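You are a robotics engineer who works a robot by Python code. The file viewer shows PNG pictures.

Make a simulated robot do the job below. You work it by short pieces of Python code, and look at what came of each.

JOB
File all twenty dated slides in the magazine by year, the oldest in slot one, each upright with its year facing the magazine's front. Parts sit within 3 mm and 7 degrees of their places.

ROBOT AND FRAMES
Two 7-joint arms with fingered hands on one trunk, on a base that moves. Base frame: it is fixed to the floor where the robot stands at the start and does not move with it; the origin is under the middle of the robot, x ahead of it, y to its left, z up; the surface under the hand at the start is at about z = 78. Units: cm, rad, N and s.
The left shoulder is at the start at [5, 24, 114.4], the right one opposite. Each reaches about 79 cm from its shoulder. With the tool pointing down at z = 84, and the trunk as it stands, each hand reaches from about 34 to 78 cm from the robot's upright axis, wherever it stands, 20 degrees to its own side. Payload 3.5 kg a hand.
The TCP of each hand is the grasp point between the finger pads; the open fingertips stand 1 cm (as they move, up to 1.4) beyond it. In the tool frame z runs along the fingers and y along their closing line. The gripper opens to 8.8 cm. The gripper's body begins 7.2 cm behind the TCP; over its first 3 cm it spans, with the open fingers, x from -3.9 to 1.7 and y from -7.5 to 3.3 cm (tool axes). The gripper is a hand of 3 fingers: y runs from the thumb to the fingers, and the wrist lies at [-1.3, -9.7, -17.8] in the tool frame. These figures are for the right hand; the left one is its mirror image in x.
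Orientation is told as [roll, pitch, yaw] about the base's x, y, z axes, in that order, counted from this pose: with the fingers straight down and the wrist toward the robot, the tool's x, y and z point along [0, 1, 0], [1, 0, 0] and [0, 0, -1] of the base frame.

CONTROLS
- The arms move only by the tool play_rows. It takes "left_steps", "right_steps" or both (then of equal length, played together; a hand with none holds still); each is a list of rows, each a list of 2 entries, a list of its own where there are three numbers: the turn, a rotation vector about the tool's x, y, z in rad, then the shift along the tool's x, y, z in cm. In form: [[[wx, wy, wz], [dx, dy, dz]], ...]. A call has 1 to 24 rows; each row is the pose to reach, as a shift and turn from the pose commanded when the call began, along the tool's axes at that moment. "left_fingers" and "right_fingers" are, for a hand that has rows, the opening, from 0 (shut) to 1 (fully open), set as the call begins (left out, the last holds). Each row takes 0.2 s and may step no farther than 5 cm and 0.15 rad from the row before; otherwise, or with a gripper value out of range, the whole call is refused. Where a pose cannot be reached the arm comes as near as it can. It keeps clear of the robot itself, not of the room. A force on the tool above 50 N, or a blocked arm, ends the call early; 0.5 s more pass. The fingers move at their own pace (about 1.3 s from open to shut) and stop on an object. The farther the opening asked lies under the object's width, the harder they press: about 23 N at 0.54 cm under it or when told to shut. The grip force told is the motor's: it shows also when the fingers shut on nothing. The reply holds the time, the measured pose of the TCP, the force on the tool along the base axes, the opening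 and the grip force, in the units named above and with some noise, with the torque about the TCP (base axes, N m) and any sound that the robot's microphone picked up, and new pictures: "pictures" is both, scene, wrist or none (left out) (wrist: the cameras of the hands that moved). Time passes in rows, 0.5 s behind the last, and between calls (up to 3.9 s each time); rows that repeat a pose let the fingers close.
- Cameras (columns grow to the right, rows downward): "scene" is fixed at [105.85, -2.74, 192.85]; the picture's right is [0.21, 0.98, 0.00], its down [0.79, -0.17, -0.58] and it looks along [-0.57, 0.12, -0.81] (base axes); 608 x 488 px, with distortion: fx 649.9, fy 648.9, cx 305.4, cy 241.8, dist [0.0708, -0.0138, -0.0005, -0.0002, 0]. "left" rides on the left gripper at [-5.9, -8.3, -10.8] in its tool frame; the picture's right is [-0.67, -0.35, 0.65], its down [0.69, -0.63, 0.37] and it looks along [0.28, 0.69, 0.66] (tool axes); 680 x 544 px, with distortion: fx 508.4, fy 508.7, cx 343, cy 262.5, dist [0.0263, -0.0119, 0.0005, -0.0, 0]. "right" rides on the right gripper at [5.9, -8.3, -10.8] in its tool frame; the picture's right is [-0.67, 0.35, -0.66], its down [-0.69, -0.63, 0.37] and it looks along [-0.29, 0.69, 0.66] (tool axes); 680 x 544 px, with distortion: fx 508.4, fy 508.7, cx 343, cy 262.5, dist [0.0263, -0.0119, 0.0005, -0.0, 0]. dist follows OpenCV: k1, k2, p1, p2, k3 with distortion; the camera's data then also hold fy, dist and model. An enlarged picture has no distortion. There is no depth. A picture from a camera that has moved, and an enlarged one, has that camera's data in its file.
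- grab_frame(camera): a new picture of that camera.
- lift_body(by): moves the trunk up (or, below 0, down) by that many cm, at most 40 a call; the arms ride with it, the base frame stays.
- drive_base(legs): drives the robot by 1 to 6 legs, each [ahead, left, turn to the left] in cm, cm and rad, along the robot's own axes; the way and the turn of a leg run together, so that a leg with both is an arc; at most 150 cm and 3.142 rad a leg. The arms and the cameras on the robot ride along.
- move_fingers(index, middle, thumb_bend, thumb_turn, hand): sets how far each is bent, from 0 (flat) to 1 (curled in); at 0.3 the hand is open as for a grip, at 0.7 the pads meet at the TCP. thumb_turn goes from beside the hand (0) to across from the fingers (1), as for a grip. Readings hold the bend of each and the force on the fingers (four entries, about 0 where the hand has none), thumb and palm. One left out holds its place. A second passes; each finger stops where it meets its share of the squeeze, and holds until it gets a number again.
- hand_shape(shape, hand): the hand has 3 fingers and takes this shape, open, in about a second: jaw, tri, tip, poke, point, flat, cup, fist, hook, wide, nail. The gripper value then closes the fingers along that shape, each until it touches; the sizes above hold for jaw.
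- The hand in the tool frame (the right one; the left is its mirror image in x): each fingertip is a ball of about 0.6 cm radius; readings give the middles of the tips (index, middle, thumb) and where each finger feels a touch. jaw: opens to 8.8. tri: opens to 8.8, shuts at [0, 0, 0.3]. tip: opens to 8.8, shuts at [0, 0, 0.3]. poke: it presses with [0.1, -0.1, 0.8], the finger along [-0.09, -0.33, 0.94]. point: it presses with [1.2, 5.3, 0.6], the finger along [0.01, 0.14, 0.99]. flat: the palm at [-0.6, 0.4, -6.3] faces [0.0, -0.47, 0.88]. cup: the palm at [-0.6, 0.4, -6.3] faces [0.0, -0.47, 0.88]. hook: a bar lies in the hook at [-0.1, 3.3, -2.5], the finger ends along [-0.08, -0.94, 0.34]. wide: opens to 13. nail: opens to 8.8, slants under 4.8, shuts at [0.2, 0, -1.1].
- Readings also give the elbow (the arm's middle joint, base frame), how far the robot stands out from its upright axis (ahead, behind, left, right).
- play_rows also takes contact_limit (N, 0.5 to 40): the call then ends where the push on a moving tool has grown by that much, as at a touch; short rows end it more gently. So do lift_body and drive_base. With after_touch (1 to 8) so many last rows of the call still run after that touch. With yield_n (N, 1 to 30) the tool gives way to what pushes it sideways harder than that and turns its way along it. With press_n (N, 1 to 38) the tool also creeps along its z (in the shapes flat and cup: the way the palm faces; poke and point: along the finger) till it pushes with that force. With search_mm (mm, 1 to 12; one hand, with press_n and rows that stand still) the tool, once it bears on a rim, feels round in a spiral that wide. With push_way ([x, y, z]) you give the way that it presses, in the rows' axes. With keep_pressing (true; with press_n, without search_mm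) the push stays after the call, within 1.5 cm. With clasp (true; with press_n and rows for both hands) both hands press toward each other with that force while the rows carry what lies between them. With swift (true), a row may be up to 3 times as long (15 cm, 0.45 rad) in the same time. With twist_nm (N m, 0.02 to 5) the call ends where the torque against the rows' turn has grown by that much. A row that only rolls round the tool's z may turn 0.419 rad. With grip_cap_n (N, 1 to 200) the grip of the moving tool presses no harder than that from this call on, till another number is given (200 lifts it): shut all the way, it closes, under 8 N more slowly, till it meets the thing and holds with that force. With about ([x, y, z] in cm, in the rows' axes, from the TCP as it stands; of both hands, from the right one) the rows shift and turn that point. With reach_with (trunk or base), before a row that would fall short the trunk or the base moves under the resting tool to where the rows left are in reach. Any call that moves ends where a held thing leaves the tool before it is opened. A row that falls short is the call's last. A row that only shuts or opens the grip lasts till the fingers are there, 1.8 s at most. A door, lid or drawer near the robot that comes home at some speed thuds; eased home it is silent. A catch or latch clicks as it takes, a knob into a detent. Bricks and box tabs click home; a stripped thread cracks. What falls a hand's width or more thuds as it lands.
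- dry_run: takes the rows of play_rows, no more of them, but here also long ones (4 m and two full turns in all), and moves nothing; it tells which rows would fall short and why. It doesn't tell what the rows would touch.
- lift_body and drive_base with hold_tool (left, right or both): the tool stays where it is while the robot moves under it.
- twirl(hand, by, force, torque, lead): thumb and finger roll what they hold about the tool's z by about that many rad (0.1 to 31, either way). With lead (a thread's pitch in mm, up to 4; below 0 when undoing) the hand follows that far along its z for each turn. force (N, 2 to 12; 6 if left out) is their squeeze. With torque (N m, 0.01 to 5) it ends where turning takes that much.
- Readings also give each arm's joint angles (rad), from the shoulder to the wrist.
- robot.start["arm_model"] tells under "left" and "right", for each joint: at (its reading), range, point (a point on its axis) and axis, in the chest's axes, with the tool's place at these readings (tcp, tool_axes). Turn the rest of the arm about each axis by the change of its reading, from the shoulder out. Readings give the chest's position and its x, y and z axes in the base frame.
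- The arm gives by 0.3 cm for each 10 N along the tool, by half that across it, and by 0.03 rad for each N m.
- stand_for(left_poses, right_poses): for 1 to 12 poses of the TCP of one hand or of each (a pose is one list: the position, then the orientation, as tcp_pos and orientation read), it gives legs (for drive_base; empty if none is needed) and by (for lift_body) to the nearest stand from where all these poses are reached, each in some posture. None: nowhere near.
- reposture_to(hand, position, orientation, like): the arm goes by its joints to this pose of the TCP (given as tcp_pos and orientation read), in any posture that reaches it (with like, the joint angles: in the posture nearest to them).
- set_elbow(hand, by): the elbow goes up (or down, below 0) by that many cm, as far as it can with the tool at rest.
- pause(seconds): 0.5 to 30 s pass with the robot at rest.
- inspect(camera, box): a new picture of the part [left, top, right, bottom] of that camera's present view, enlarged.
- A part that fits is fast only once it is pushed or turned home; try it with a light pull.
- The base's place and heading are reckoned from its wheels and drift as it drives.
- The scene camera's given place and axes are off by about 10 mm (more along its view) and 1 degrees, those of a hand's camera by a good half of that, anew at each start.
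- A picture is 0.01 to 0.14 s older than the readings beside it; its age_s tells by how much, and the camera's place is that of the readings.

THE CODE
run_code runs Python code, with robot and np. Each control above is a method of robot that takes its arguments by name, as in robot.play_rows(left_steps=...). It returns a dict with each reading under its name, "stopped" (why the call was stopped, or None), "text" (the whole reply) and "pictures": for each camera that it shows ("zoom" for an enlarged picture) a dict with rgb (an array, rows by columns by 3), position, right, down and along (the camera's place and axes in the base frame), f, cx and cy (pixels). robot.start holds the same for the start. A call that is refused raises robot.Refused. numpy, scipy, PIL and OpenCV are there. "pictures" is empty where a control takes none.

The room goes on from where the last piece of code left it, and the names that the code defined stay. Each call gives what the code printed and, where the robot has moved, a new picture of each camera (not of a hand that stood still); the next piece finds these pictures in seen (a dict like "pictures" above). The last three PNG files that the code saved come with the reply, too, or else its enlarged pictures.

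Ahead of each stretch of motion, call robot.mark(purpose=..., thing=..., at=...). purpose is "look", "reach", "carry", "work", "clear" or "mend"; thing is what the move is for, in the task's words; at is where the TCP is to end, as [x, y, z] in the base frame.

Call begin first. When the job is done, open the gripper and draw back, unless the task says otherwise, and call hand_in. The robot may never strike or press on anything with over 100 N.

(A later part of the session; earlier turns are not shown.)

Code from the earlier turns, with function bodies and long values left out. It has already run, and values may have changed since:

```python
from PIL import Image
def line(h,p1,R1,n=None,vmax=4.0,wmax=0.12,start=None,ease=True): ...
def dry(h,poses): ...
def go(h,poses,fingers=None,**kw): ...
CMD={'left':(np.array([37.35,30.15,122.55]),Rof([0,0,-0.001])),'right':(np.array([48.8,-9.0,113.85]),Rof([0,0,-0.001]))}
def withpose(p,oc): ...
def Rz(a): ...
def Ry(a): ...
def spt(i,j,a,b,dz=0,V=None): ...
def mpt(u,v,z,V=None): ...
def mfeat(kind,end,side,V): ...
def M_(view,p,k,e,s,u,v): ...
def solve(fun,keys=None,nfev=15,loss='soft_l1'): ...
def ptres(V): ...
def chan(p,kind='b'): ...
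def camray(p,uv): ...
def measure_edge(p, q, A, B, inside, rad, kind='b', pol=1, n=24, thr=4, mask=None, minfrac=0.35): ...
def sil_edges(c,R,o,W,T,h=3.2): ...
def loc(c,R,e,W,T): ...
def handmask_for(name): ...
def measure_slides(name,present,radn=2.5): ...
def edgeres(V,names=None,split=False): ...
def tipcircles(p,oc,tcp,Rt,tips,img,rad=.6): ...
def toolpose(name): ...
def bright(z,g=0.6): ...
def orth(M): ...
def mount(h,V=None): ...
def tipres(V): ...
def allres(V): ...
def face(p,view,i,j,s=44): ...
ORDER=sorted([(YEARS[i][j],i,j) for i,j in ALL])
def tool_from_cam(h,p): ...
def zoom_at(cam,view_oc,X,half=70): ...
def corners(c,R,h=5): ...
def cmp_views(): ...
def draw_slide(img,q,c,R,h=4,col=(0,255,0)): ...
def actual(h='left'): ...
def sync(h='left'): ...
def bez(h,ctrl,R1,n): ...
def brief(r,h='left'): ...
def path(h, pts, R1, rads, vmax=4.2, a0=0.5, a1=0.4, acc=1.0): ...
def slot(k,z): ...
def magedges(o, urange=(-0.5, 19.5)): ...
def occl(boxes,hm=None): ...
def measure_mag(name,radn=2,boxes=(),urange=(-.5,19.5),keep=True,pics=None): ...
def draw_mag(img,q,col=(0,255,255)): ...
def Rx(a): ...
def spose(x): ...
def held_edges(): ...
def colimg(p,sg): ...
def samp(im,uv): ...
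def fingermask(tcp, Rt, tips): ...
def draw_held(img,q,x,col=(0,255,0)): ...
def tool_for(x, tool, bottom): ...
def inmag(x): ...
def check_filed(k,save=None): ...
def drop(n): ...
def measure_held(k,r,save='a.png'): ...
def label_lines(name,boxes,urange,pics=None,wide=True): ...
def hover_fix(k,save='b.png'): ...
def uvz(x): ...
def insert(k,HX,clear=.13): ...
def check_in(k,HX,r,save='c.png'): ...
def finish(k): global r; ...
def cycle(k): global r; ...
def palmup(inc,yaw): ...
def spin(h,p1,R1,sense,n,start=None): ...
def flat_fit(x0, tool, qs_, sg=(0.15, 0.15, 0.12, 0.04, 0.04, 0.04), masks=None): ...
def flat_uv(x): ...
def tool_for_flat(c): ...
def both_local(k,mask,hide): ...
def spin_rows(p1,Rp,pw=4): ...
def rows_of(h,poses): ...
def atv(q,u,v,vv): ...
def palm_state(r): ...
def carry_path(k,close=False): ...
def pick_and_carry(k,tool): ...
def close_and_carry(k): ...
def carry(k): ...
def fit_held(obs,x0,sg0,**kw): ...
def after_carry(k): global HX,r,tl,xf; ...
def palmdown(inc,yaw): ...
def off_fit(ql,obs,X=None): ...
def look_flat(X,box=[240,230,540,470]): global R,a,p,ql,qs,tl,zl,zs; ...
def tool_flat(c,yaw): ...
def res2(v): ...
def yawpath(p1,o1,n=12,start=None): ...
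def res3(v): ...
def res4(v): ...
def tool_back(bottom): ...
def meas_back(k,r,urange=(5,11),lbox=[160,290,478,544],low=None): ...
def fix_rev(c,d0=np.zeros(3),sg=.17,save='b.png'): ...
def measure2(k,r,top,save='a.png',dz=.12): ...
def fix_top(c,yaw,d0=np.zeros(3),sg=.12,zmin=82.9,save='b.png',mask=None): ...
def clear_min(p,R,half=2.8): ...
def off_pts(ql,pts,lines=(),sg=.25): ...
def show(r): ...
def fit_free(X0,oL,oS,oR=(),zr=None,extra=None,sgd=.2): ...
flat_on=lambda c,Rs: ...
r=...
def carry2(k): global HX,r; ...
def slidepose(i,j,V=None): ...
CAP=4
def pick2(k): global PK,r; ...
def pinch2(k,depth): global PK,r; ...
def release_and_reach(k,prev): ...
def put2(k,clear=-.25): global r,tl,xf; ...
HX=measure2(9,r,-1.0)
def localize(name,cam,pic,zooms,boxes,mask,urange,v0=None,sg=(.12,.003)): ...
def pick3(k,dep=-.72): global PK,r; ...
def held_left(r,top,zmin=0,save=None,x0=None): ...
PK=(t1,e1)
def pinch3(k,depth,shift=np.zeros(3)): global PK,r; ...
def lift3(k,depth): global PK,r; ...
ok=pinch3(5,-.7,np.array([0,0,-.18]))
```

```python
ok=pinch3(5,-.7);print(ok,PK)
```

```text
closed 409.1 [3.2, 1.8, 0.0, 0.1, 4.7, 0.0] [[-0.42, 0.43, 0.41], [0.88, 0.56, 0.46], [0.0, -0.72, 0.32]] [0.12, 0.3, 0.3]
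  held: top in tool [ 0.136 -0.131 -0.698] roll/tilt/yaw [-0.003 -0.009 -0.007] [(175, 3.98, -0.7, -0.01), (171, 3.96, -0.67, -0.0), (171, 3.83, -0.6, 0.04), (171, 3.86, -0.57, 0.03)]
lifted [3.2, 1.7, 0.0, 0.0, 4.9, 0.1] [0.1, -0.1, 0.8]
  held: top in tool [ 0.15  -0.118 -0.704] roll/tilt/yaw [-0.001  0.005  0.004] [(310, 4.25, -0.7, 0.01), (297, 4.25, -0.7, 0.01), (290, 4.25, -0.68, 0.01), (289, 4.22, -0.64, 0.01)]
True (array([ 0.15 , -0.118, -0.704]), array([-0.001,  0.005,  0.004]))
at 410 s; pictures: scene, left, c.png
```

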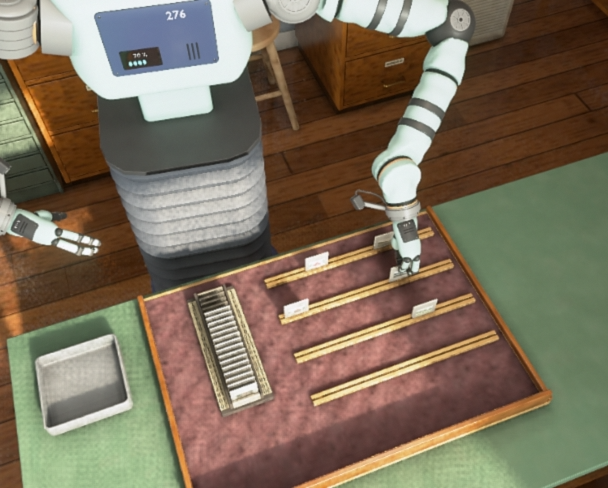

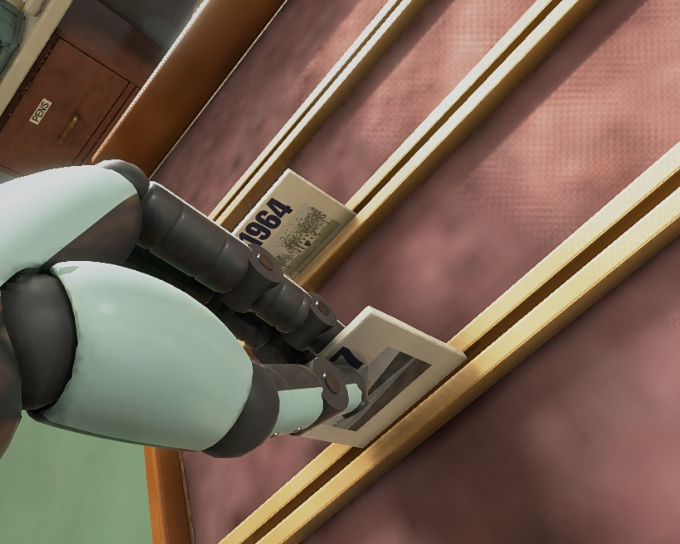

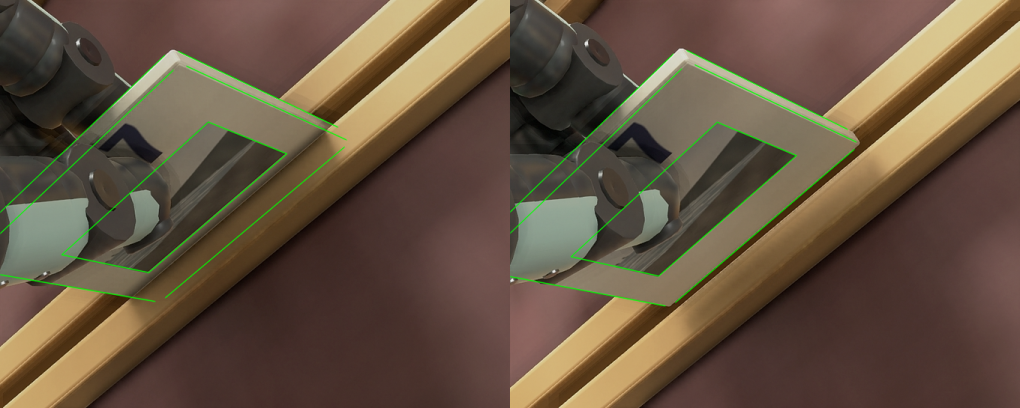

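```python
ok=carry2(5);print(ok)
```

```text
carried 23 rows at 2.4 [3.3, 1.5, 0.1, 0.0, 4.7, 0.0] elbow [23.69, 20.73, 104.13] q [0.681, 0.304, -1.171, 1.798, 0.73, -2.03, 2.154] []
  held: top in tool [ 0.135 -0.029 -0.741] roll/tilt/yaw [0.001 0.102 0.017] [(424, 4.29, -0.76, 0.1), (427, 4.3, -0.75, 0.1), (426, 4.3, -0.74, 0.1), (419, 4.29, -0.74, 0.1)]
edges (33, 10, 0.77) (13, 0, 1.07) vL [ 0.004 -0.266 -0.062  0.013 -0.005  0.   ] top in tool [ 0.116 -0.07  -0.817]
   874 slot 5 du -0.30 dv -0.17 zb 83.35 roll/tilt/yaw deg [0.4 5.  0.1]
   873 slot 5 du -0.30 dv -0.17 zb 83.36 roll/tilt/yaw deg [0.4 5.  0.1]
   871 slot 5 du -0.30 dv -0.17 zb 83.36 roll/tilt/yaw deg [0.5 4.9 0.1]
   870 slot 5 du -0.30 dv -0.16 zb 83.35 roll/tilt/yaw deg [0.4 5.  0.1]
True
at 416 s; pictures: scene, left, a.png
```

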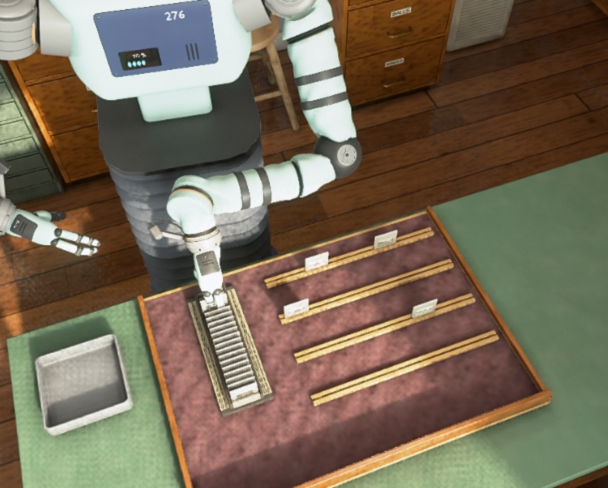

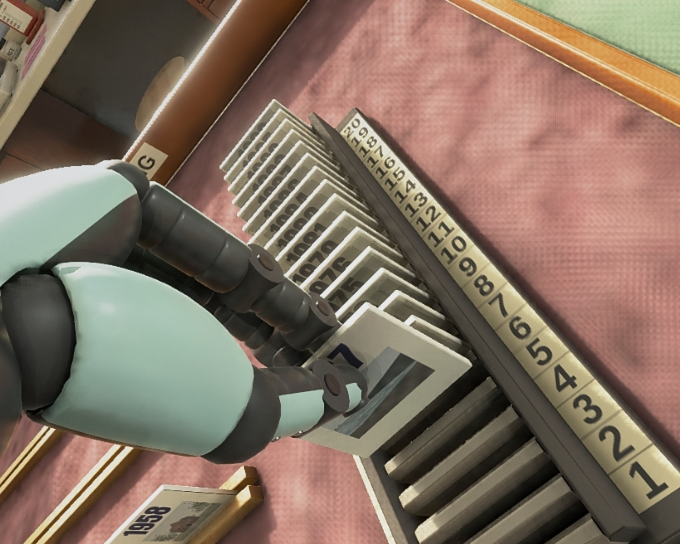

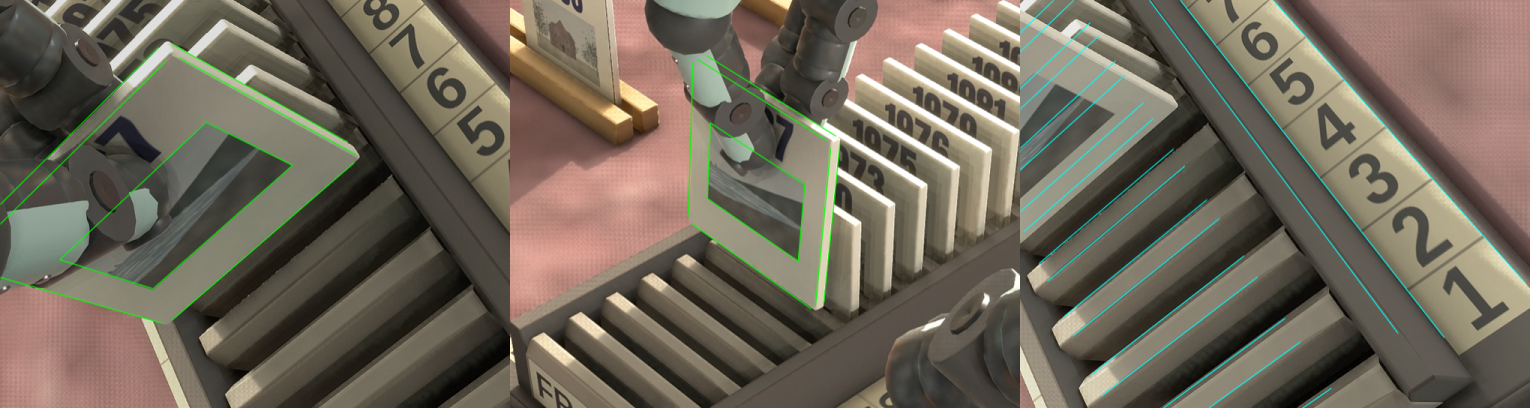

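```python
print(put2(5,clear=-.15))
```

```text
aim bottom z 81.85 force [-1.7, 0.1, 0.1] [3.3, 1.5, 0.1, 0.1, 4.8, 0.1]
(28, 11, 0.54) (12, 0, 0.84) rigid: slot 5 du 0.03 dv 0.05 zb 81.86 roll/tilt/yaw deg [-0.1  0.8  0.3] 
   fit: slot 5 du 0.02 dv 0.00 zb 81.85 roll/tilt/yaw deg [-0.5  0.4  0.1]
t 422.6 None elbow [16.52, 43.49, 119.94] q [0.632, 1.288, -1.157, 1.677, 0.756, -0.752, 1.419] []
SEATED 1967 slot 5 du 0.00 dv -0.01 zb 80.18 roll/tilt/yaw deg [-0.4 -0.3 -0.8]
True
at 423 s; pictures: scene, left, c.png, d.png
```

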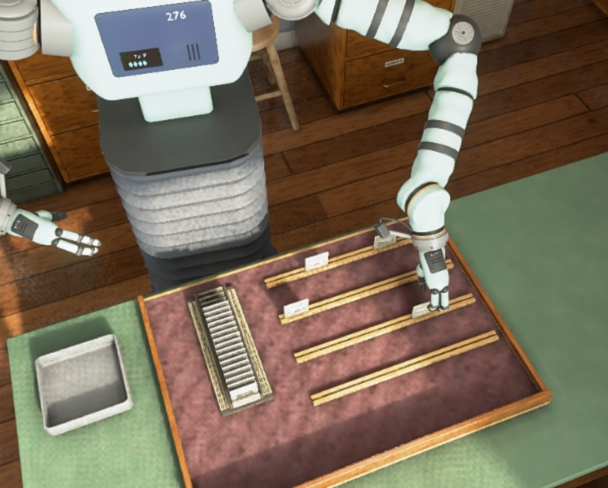

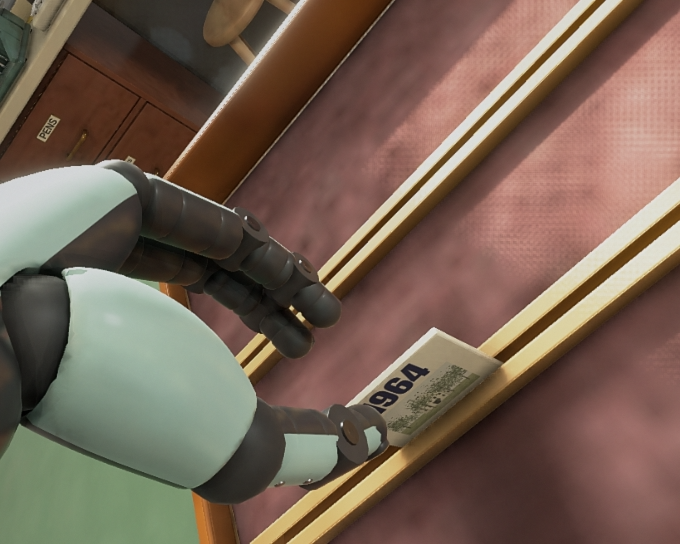

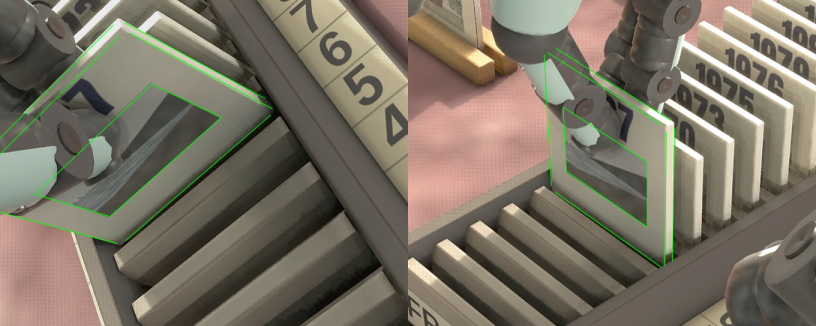

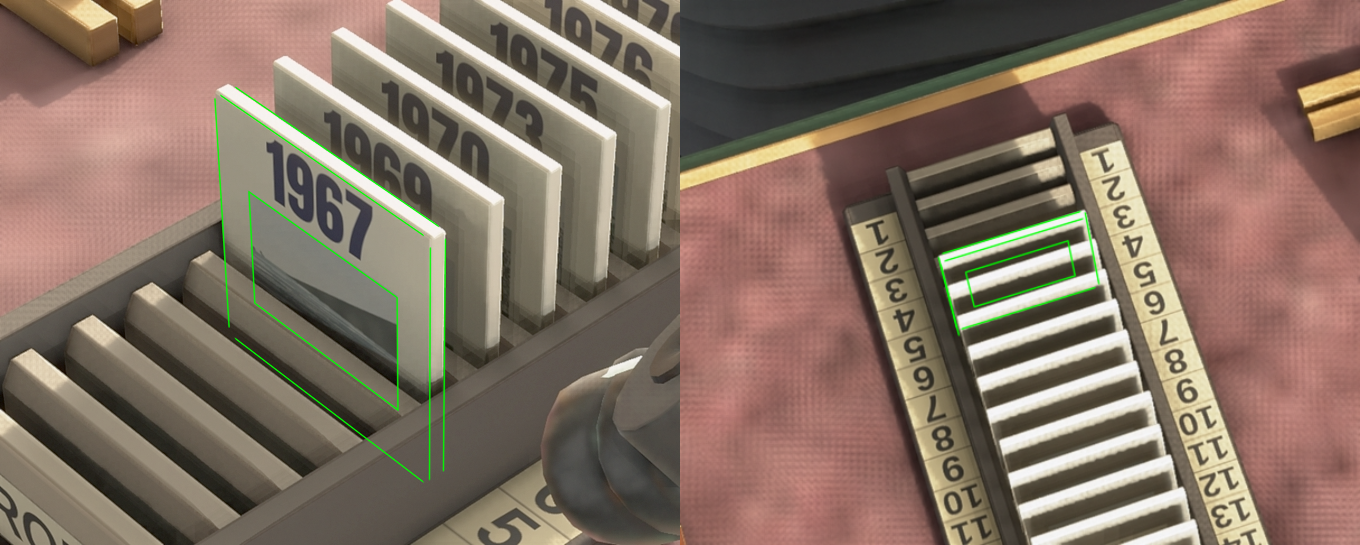

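```python
ok=pick3(4,-.72);print(ok,PK)
```

```text
d [-0.064 -0.094 -0.072] [([-0.06, -0.09, -0.07], 231), ([-0.06, -0.09, -0.07], 231), ([-0.06, -0.09, -0.07], 229)] tcp-slide [0.056 0.133 2.19 ]
d [-0.053 -0.03  -0.037] [([-0.05, -0.03, -0.04], 174), ([-0.04, -0.02, -0.05], 174), ([-0.07, -0.04, -0.02], 168)] tcp-slide [ 0.055 -0.142 -0.653]
closed 425.4 [3.1, 0.9, 0.0, 0.1, 3.9, 0.0] [[-0.46, 0.54, 0.39], [1.05, 0.54, 0.32], [-0.01, -0.69, 0.27]] [0.27, 0.03, 0.28]
  held: top in tool [ 0.135  0.008 -0.641] roll/tilt/yaw [-0.022  0.054 -0.029] [(173, 3.18, -0.68, 0.05), (163, 3.18, -0.66, 0.05), (160, 3.19, -0.64, 0.05), (150, 2.87, -0.31, 0.08)]
lifted [2.8, 1.2, 0.0, 0.1, 3.8, 0.0] [-0.1, -0.1, 0.4]
  held: top in tool [ 0.104 -0.107 -0.798] roll/tilt/yaw [ 0.01   0.044 -0.045] [(320, 3.5, -0.8, 0.04), (275, 3.48, -0.79, 0.05), (253, 3.45, -0.77, 0.05), (239, 2.17, -0.31, 0.08)]
True (array([ 0.104, -0.107, -0.798]), array([ 0.01 ,  0.044, -0.045]))
at 426 s; pictures: scene, left, b.png, c.png
```

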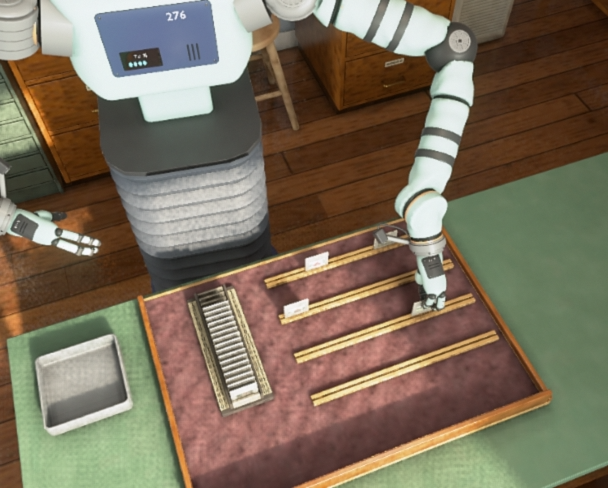

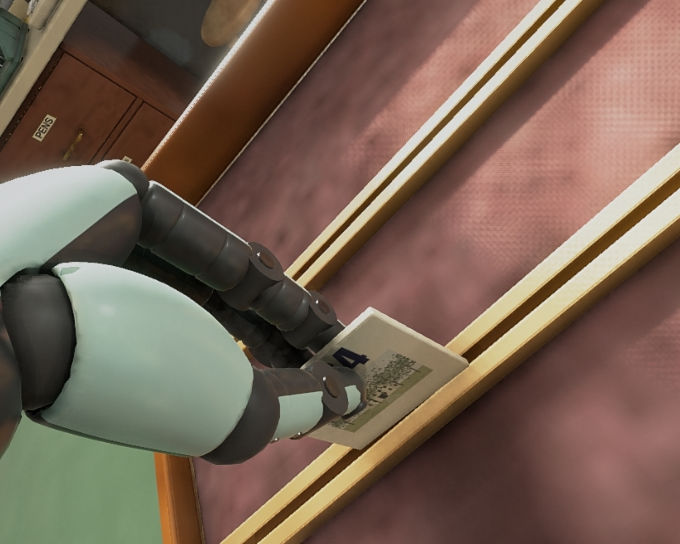

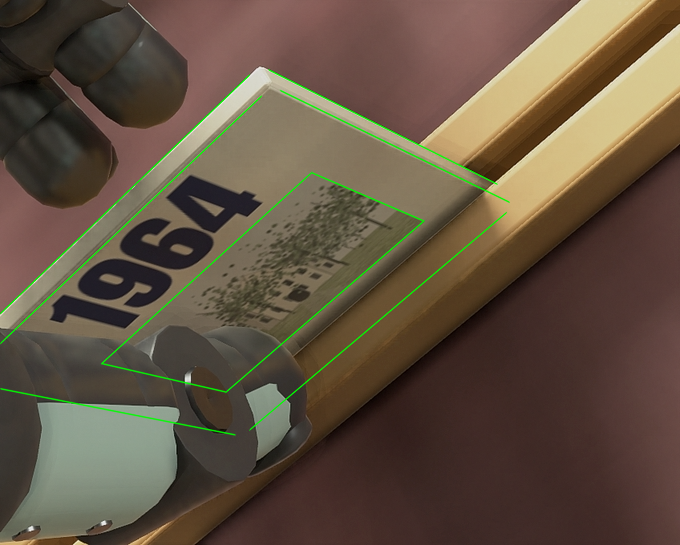

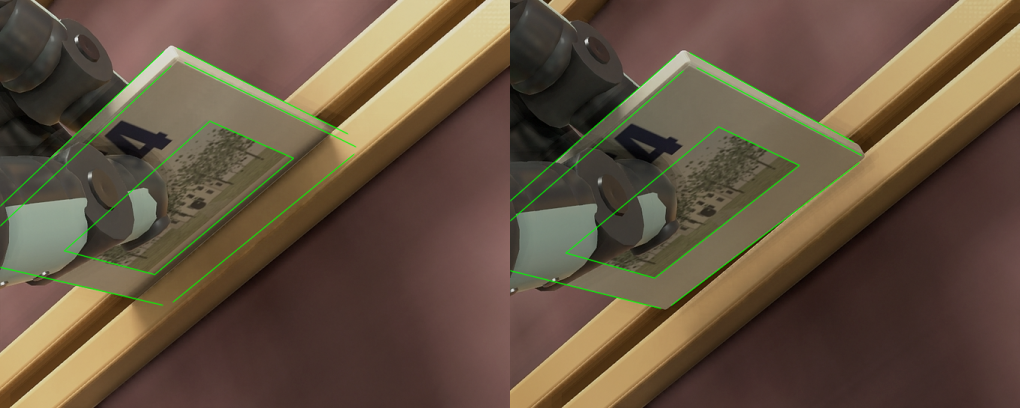

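```python
PK=(np.array([.12,-.05,-.7]),np.array([0,.05,-.015]));ok=carry2(4);print(ok)
```

```text
carried 24 rows at 2.4 [2.8, 1.2, 0.0, 0.1, 3.9, 0.0] elbow [24.96, 21.12, 105.43] q [0.749, 0.33, -1.299, 1.834, 0.764, -2.08, 2.344] []
  held: top in tool [ 0.07   0.002 -0.782] roll/tilt/yaw [ 0.013  0.106 -0.015] [(367, 3.49, -0.78, 0.11), (371, 3.49, -0.78, 0.11), (371, 3.49, -0.77, 0.11), (362, 3.48, -0.76, 0.11)]
edges (33, 9, 0.97) (10, 0, 0.97) vL [-0.016 -0.213 -0.032  0.013  0.001  0.002] top in tool [ 0.046 -0.086 -0.863]
   740 slot 4 du -0.18 dv -0.13 zb 83.33 roll/tilt/yaw deg [ 1.2  2.3 -0.5]
   738 slot 4 du -0.18 dv -0.13 zb 83.32 roll/tilt/yaw deg [ 1.2  2.3 -0.5]
   738 slot 4 du -0.18 dv -0.13 zb 83.33 roll/tilt/yaw deg [ 1.2  2.3 -0.5]
   738 slot 4 du -0.18 dv -0.13 zb 83.33 roll/tilt/yaw deg [ 1.2  2.3 -0.5]
True
at 432 s; pictures: scene, left, a.png
```

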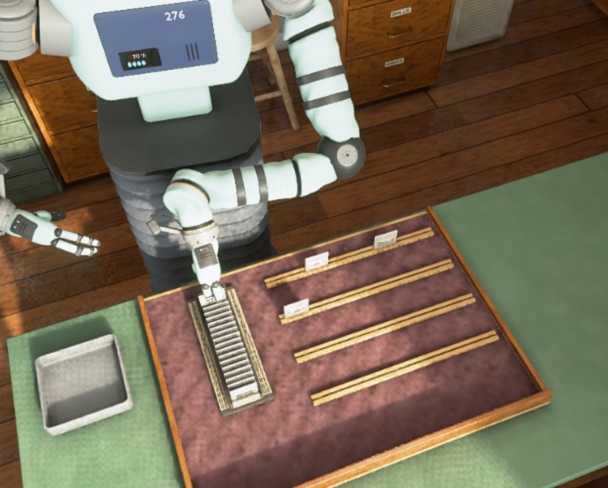

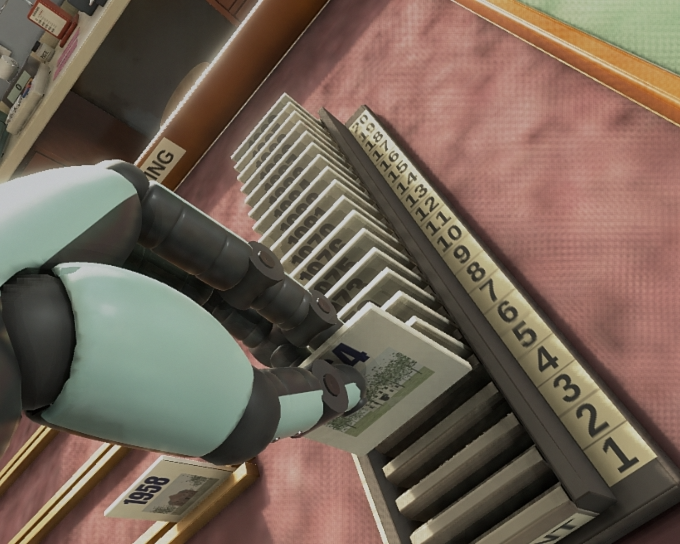

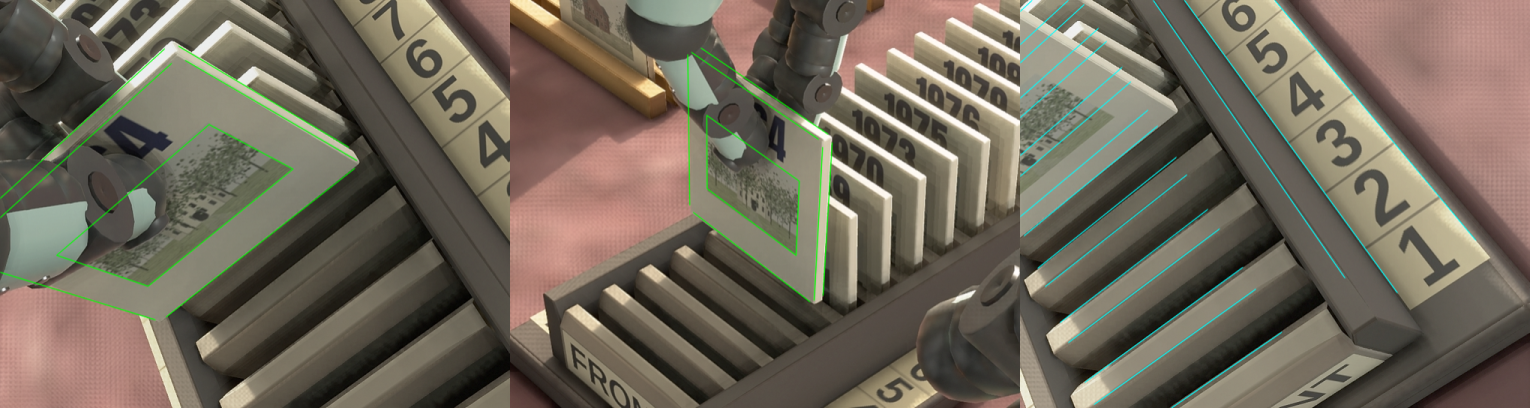

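```python
am=robot.start['arm_model']['left'];
for j in (am['joints'] if isinstance(am,dict) and 'joints' in am else am): print(j if not isinstance(j,dict) else j.get('range'))
x,tool,tips=HX
for kk in (4,3,2,1):
    p2,R1=tool_for(x,tool,slot(kk,81.85));print(kk,dry('left',line('left',p2,R1,n=4,ease=False)))
```

```text
at
range
point
axis
slides
tcp
tool_axes
4 every row is in reach
left fingertips at the last pose, as now bent (base frame): [[39.5, -7.7, 85.8], [39.3, -6.2, 85.8], [38.3, -7.4, 85.8]]
3 every row is in reach
left fingertips at the last pose, as now bent (base frame): [[38.3, -7.9, 85.8], [38.2, -6.4, 85.8], [37.1, -7.6, 85.8]]
2 every row is in reach
left fingertips at the last pose, as now bent (base frame): [[37.1, -8.1, 85.8], [37.0, -6.6, 85.8], [35.9, -7.8, 85.8]]
1 every row is in reach
left fingertips at the last pose, as now bent (base frame): [[35.9, -8.3, 85.7], [35.8, -6.8, 85.8], [34.8, -8.0, 85.8]]
at 432 s; pictures: scene
```

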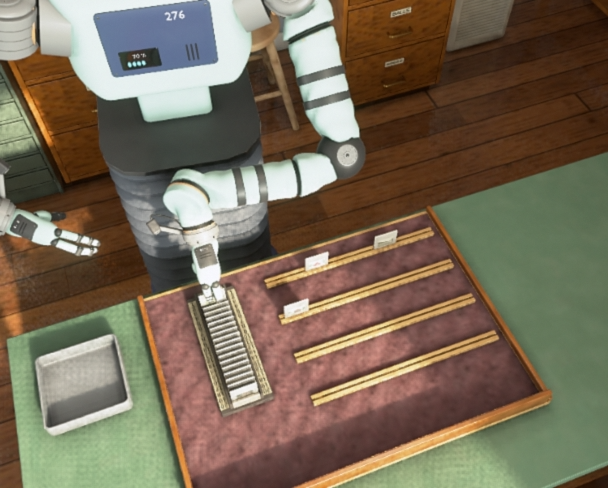

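```python
print(am['range']);print(put2(4,clear=-.15))
```

```text
[[-1.15192, 2.96706], [-0.40143, 2.56563], [-2.56563, 2.56563], [0.03491, 2.51327], [-2.86234, 2.86234], [-2.86234, 2.86234], [-3.00197, 3.00197]]
aim bottom z 81.87 force [-1.0, 0.0, 0.4] [2.8, 1.4, 0.1, 0.0, 4.0, 0.1]
(27, 8, 0.77) (10, 0, 0.8) rigid: slot 4 du -0.11 dv 0.10 zb 81.97 roll/tilt/yaw deg [0.7 0.3 0. ] 
   fit: slot 4 du -0.06 dv 0.02 zb 81.89 roll/tilt/yaw deg [-0.6  0.3  0.1]
t 437.7 None elbow [16.73, 41.13, 114.17] q [0.559, 1.107, -1.381, 2.307, 0.504, -1.604, 2.224] []
SEATED 1964 slot 4 du 0.01 dv -0.03 zb 80.19 roll/tilt/yaw deg [-0.4 -0.3 -0.9]
True
at 438 s; pictures: scene, left, c.png, d.png
```

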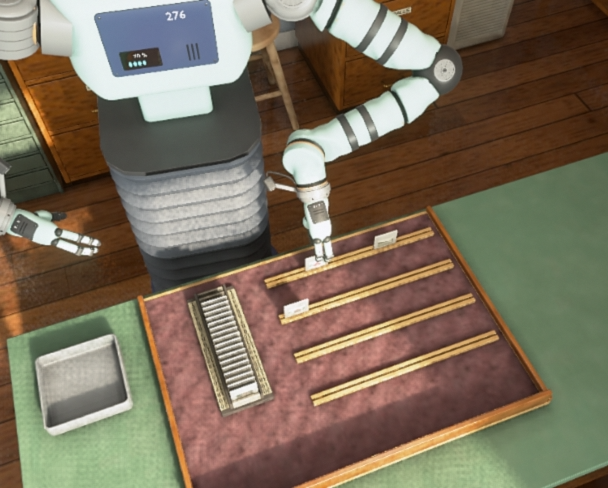

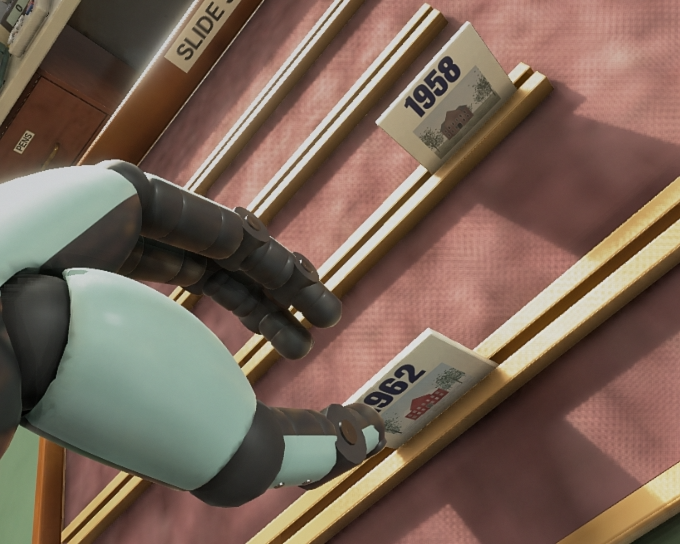

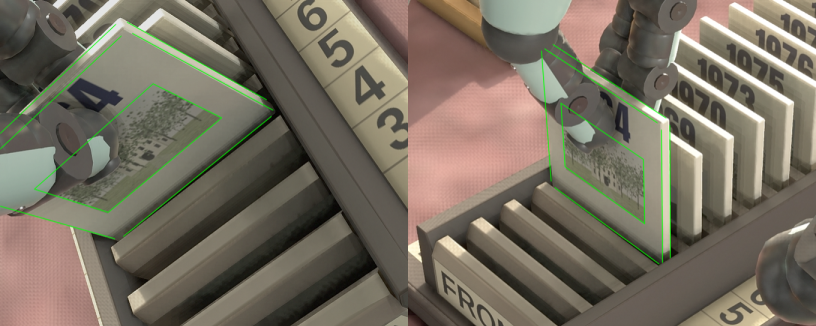

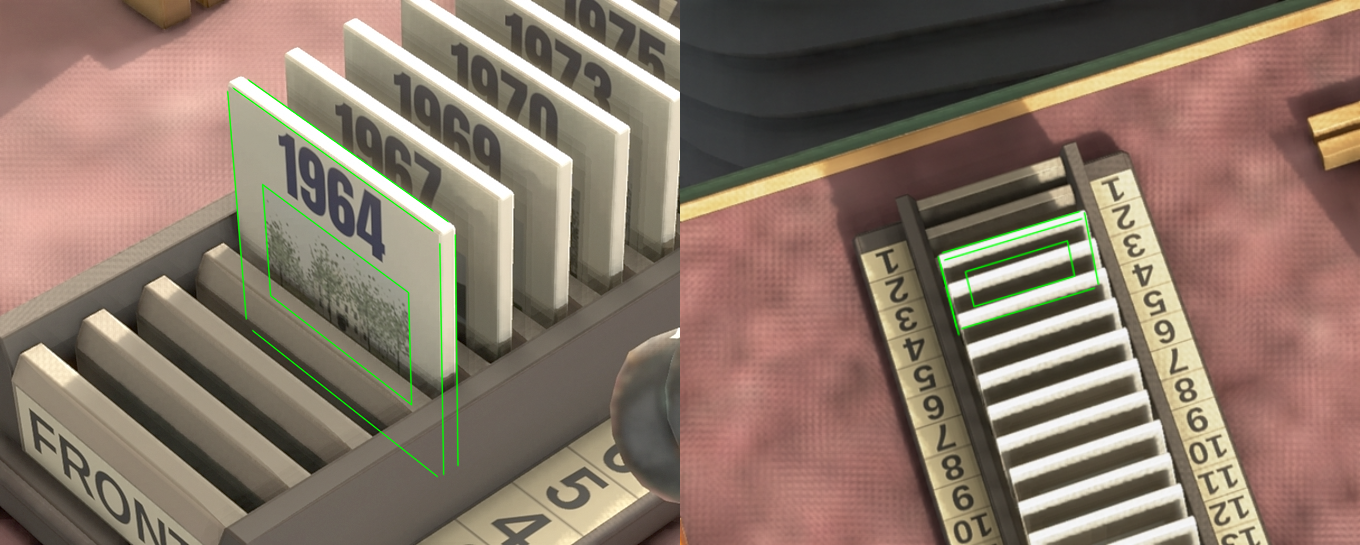

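```python
ok=pick3(3,-.72);print(ok,PK)
```

```text
d [-0.089 -0.221 -0.091] [([-0.09, -0.22, -0.09], 209), ([-0.08, -0.21, -0.11], 209), ([-0.09, -0.22, -0.09], 208)] tcp-slide [-0.02   0.033  2.106]
d [-0.093  0.015  0.003] [([-0.1, 0.01, 0.02], 158), ([-0.09, 0.02, 0.0], 158), ([-0.11, 0.0, 0.03], 151)] tcp-slide [ 0.113 -0.091 -0.786]
closed 440.7 [1.1, 3.1, 0.0, 0.0, 4.1, 0.0] [[-0.58, 0.49, 0.26], [0.84, 0.4, 0.45], [-0.03, -0.73, 0.27]] [0.06, 0.21, -0.02]
  held: top in tool [ 0.087 -0.07  -0.72 ] roll/tilt/yaw [0.005 0.002 0.025] [(155, 3.24, -0.78, -0.0), (154, 3.25, -0.77, 0.0), (136, 3.2, -0.73, 0.01), (139, 3.26, -0.72, 0.0)]
lifted [2.0, 1.8, 0.0, 0.0, 3.8, 0.1] [0.9, -0.4, 0.3]
  held: top in tool [ 0.04  -0.086 -0.839] roll/tilt/yaw [-0.019  0.053  0.152] [(356, 3.18, -0.84, 0.05), (344, 3.18, -0.84, 0.05), (337, 3.16, -0.82, 0.05), (247, 2.87, -1.01, -0.02)]
True (array([ 0.04 , -0.086, -0.839]), array([-0.019,  0.053,  0.152]))
at 442 s; pictures: scene, left, b.png, c.png
```

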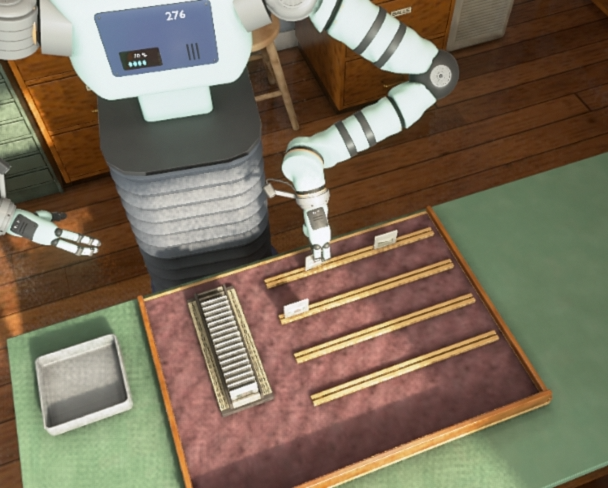

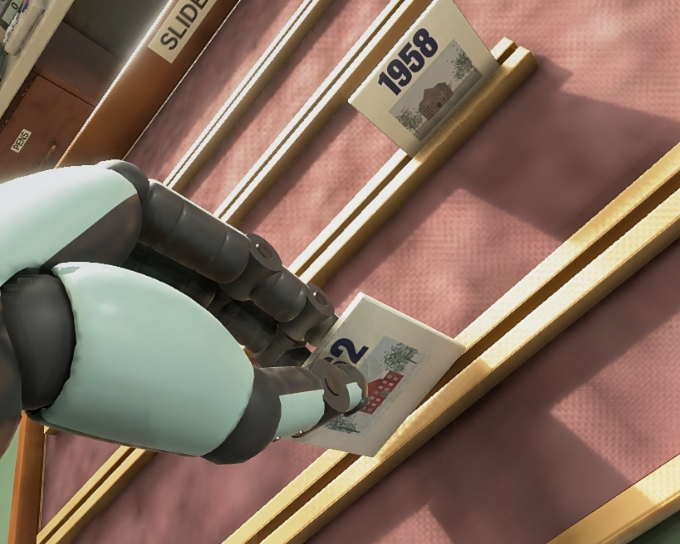

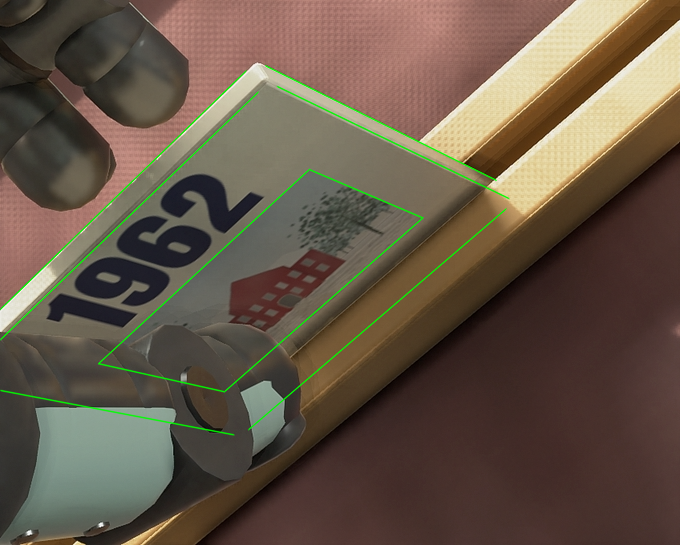

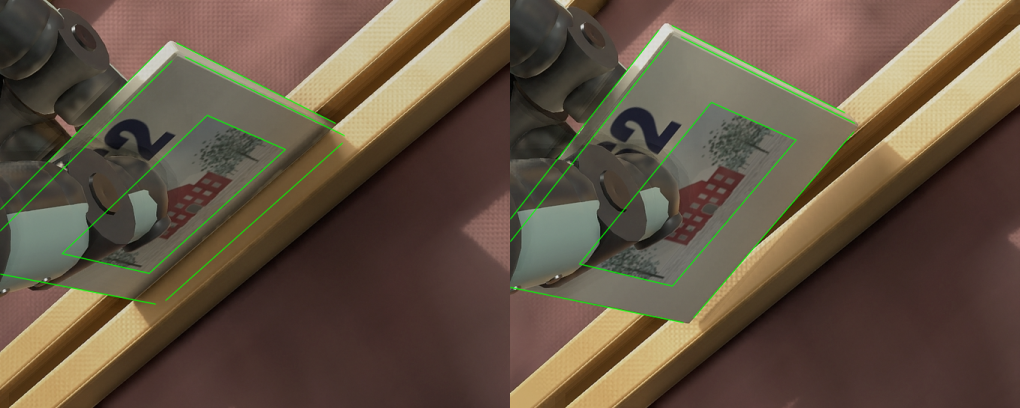

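```python
ok=carry2(3);print(ok)
```

```text
carried 17 rows at 2.4 [1.8, 1.9, 0.0, 0.0, 3.8, 0.0] elbow [26.86, 22.0, 107.2] q [0.827, 0.384, -1.401, 1.885, 0.768, -1.974, 2.258] []
  held: top in tool [ 0.058 -0.115 -0.144] roll/tilt/yaw [0.012 0.058 0.15 ] [(410, 3.17, -0.16, 0.06), (411, 3.18, -0.15, 0.06), (370, 2.73, -0.4, 0.11), (430, 3.18, -0.14, 0.06)]
edges (23, 7, 1.02) (8, 0, 0.74) vL [ 0.153 -0.285 -0.042  0.007  0.005 -0.   ] top in tool [ 0.033 -0.198 -0.151]
   790 slot 3 du 0.23 dv 0.01 zb 82.32 roll/tilt/yaw deg [ 1.1 -0.4 -0.1]
   776 slot 3 du 0.22 dv -0.00 zb 82.35 roll/tilt/yaw deg [ 1.  -0.1 -0.2]
   763 slot 3 du 0.20 dv -0.01 zb 82.38 roll/tilt/yaw deg [ 0.9 -0.  -0.1]
   759 slot 3 du 0.19 dv -0.03 zb 82.39 roll/tilt/yaw deg [ 0.4  0.7 -0.3]
True
at 446 s; pictures: scene, left, a.png
```

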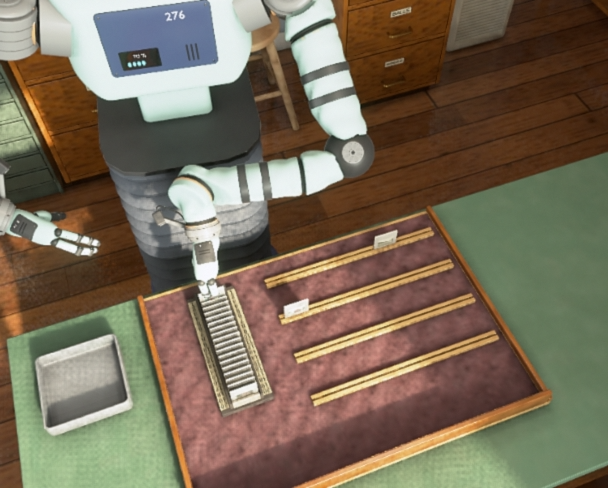

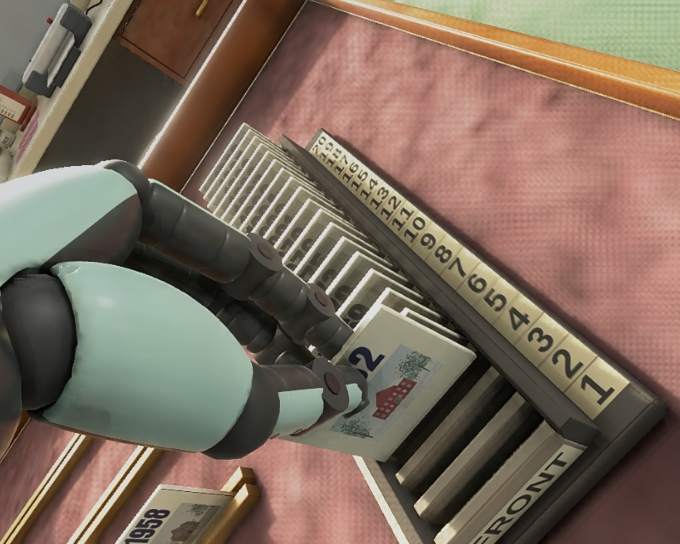

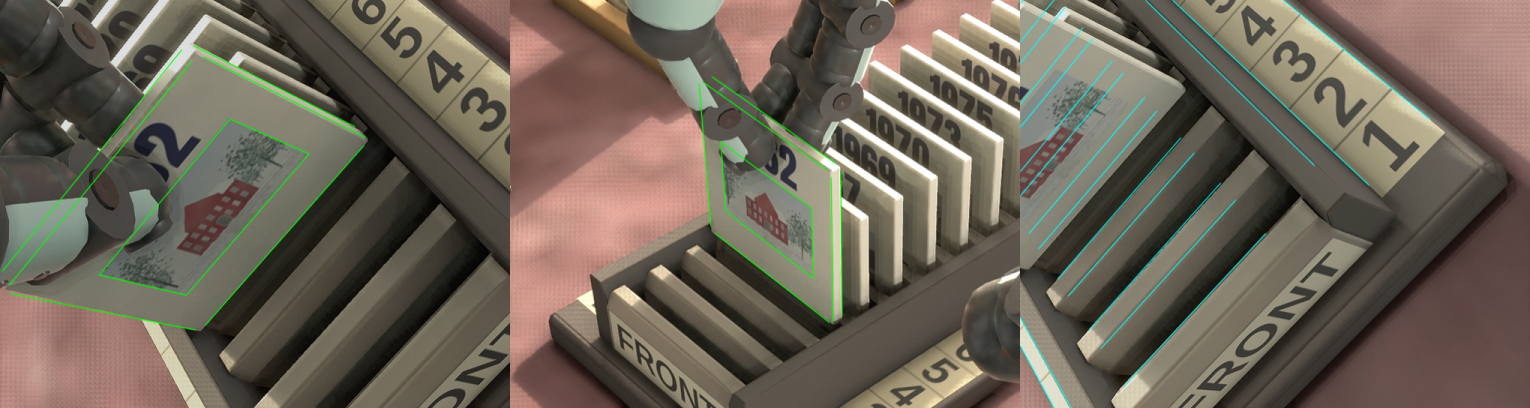

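```python
x,tool,tips=HX;CMD['left']=tool
p1,R1=tool_for(x,tool,slot(3,82.35));p2,_=tool_for(x,tool,slot(3,81.3))
print('tip low',min((p2+R1@t)[2]-.6 for t in tips[:2]))
Pp=line('left',p1,R1,n=2,ease=False);Pp+=line('left',p2,R1,n=3,start=Pp[-1],ease=False)
r=go('left',Pp,contact_limit=2.5);print(r['left_contact_force'],r['left_finger forces'])
xf,tl,ok=check_in(3,HX,r);print(ok)
```

```text
tip low 85.18056124414326
[0.9, -0.6, 0.5] [2.1, 2.1, 0.0, 0.0, 4.2, 0.0]
(22, 6, 1.01) (9, 0, 0.77) rigid: slot 3 du -0.01 dv -0.04 zb 81.22 roll/tilt/yaw deg [ 0.1  0.1 -0.1] 
   fit: slot 3 du -0.03 dv -0.03 zb 81.27 roll/tilt/yaw deg [ 0.5  0.3 -0.5]
True
at 448 s; pictures: scene, left, c.png
```

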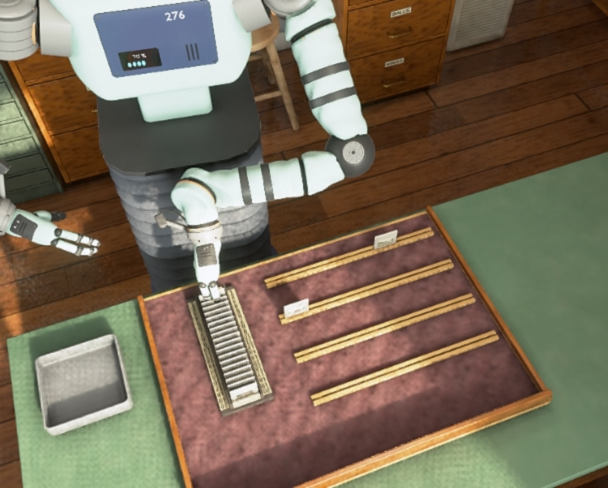

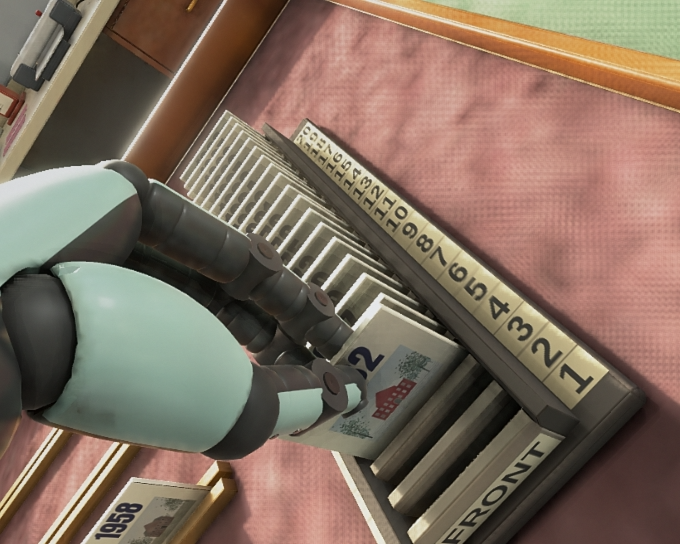

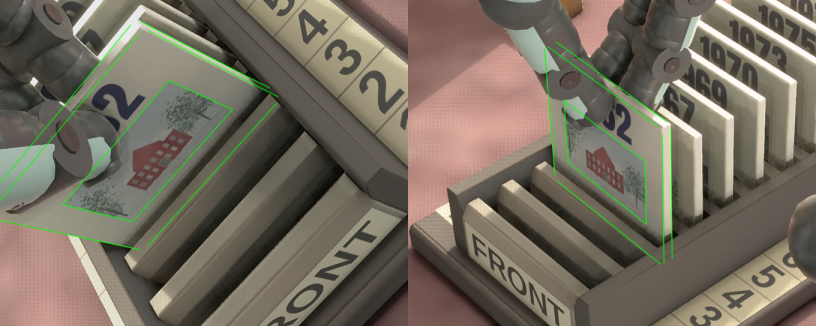

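```python
print(finish(3))
```

```text
t 452.9 None elbow [9.76, 46.27, 125.88] q [0.489, 1.581, -1.463, 2.232, 0.134, -0.93, 2.159] []
SEATED 1962 slot 3 du 0.01 dv -0.02 zb 80.18 roll/tilt/yaw deg [-0.5 -0.4 -0.4]
True
at 453 s; pictures: scene, left, d.png
```

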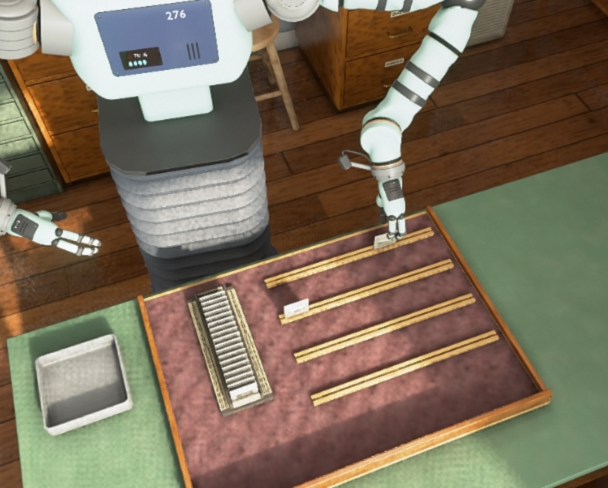

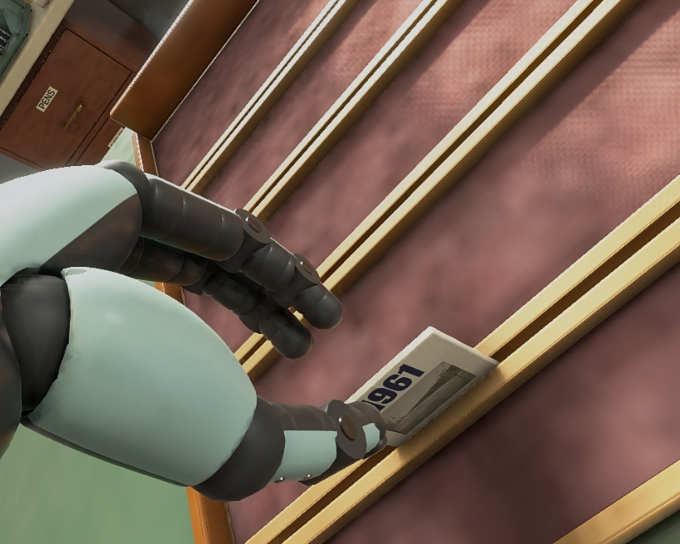

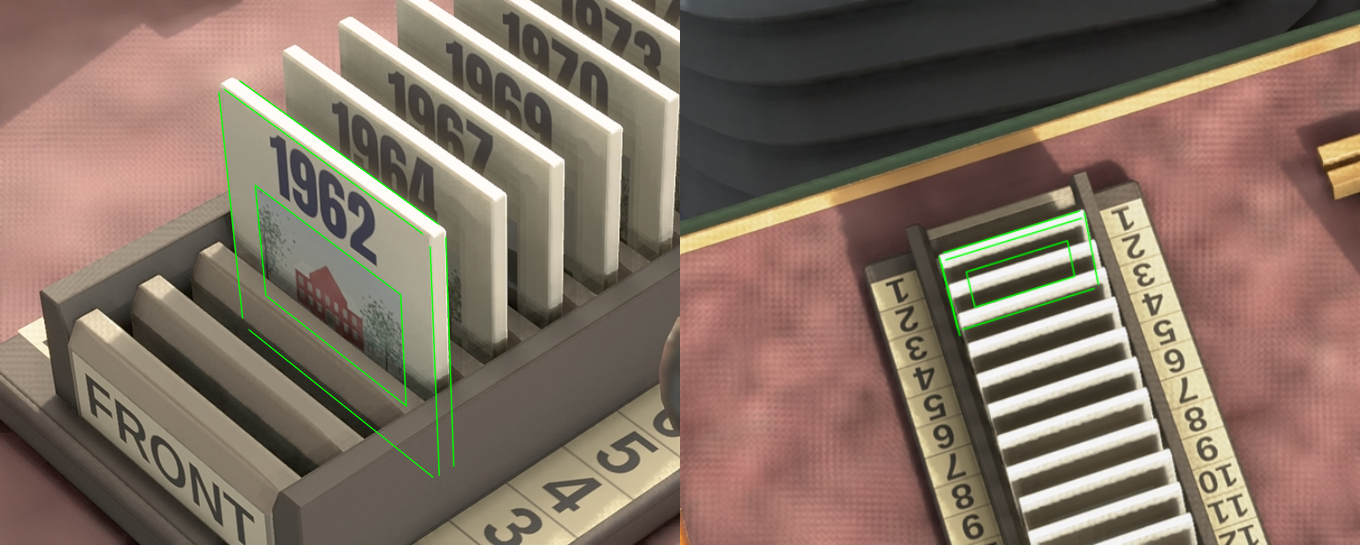

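```python
ok=pick3(2,-.75);print(ok,PK)
```

```text
d [-0.129 -0.117 -0.057] [([-0.13, -0.12, -0.06], 252), ([-0.13, -0.12, -0.06], 251), ([-0.13, -0.12, -0.06], 253)] tcp-slide [0.02  0.103 2.069]
d [-0.221 -0.161 -0.044] [([-0.21, -0.15, -0.06], 191), ([-0.2, -0.15, -0.07], 188), ([-0.22, -0.16, -0.04], 192)] tcp-slide [ 0.035 -0.072 -0.838]
closed 456.3 [1.8, 1.8, 0.1, 0.1, 3.6, 0.1] [[-0.45, 0.73, 0.38], [0.89, 0.66, 0.34], [0.01, -0.45, 0.15]] [-0.01, -0.06, 0.07]
  held: top in tool [ 0.04   0.168 -0.865] roll/tilt/yaw [0.01  0.045 0.006] [(172, 3.97, -0.87, 0.05), (171, 3.95, -0.84, 0.05), (168, 3.89, -0.78, 0.06), (165, 3.89, -0.76, 0.06)]
lifted [2.1, 1.6, 0.1, 0.0, 3.8, 0.0] [0.0, -0.2, -0.2]
  held: top in tool [ 0.034  0.147 -0.874] roll/tilt/yaw [0.006 0.047 0.03 ] [(385, 4.07, -0.87, 0.05), (281, 4.02, -0.86, 0.05), (277, 4.02, -0.84, 0.05), (275, 4.01, -0.83, 0.05)]
True (array([ 0.034,  0.147, -0.874]), array([0.006, 0.047, 0.03 ]))
at 457 s; pictures: scene, left, b.png, c.png
```

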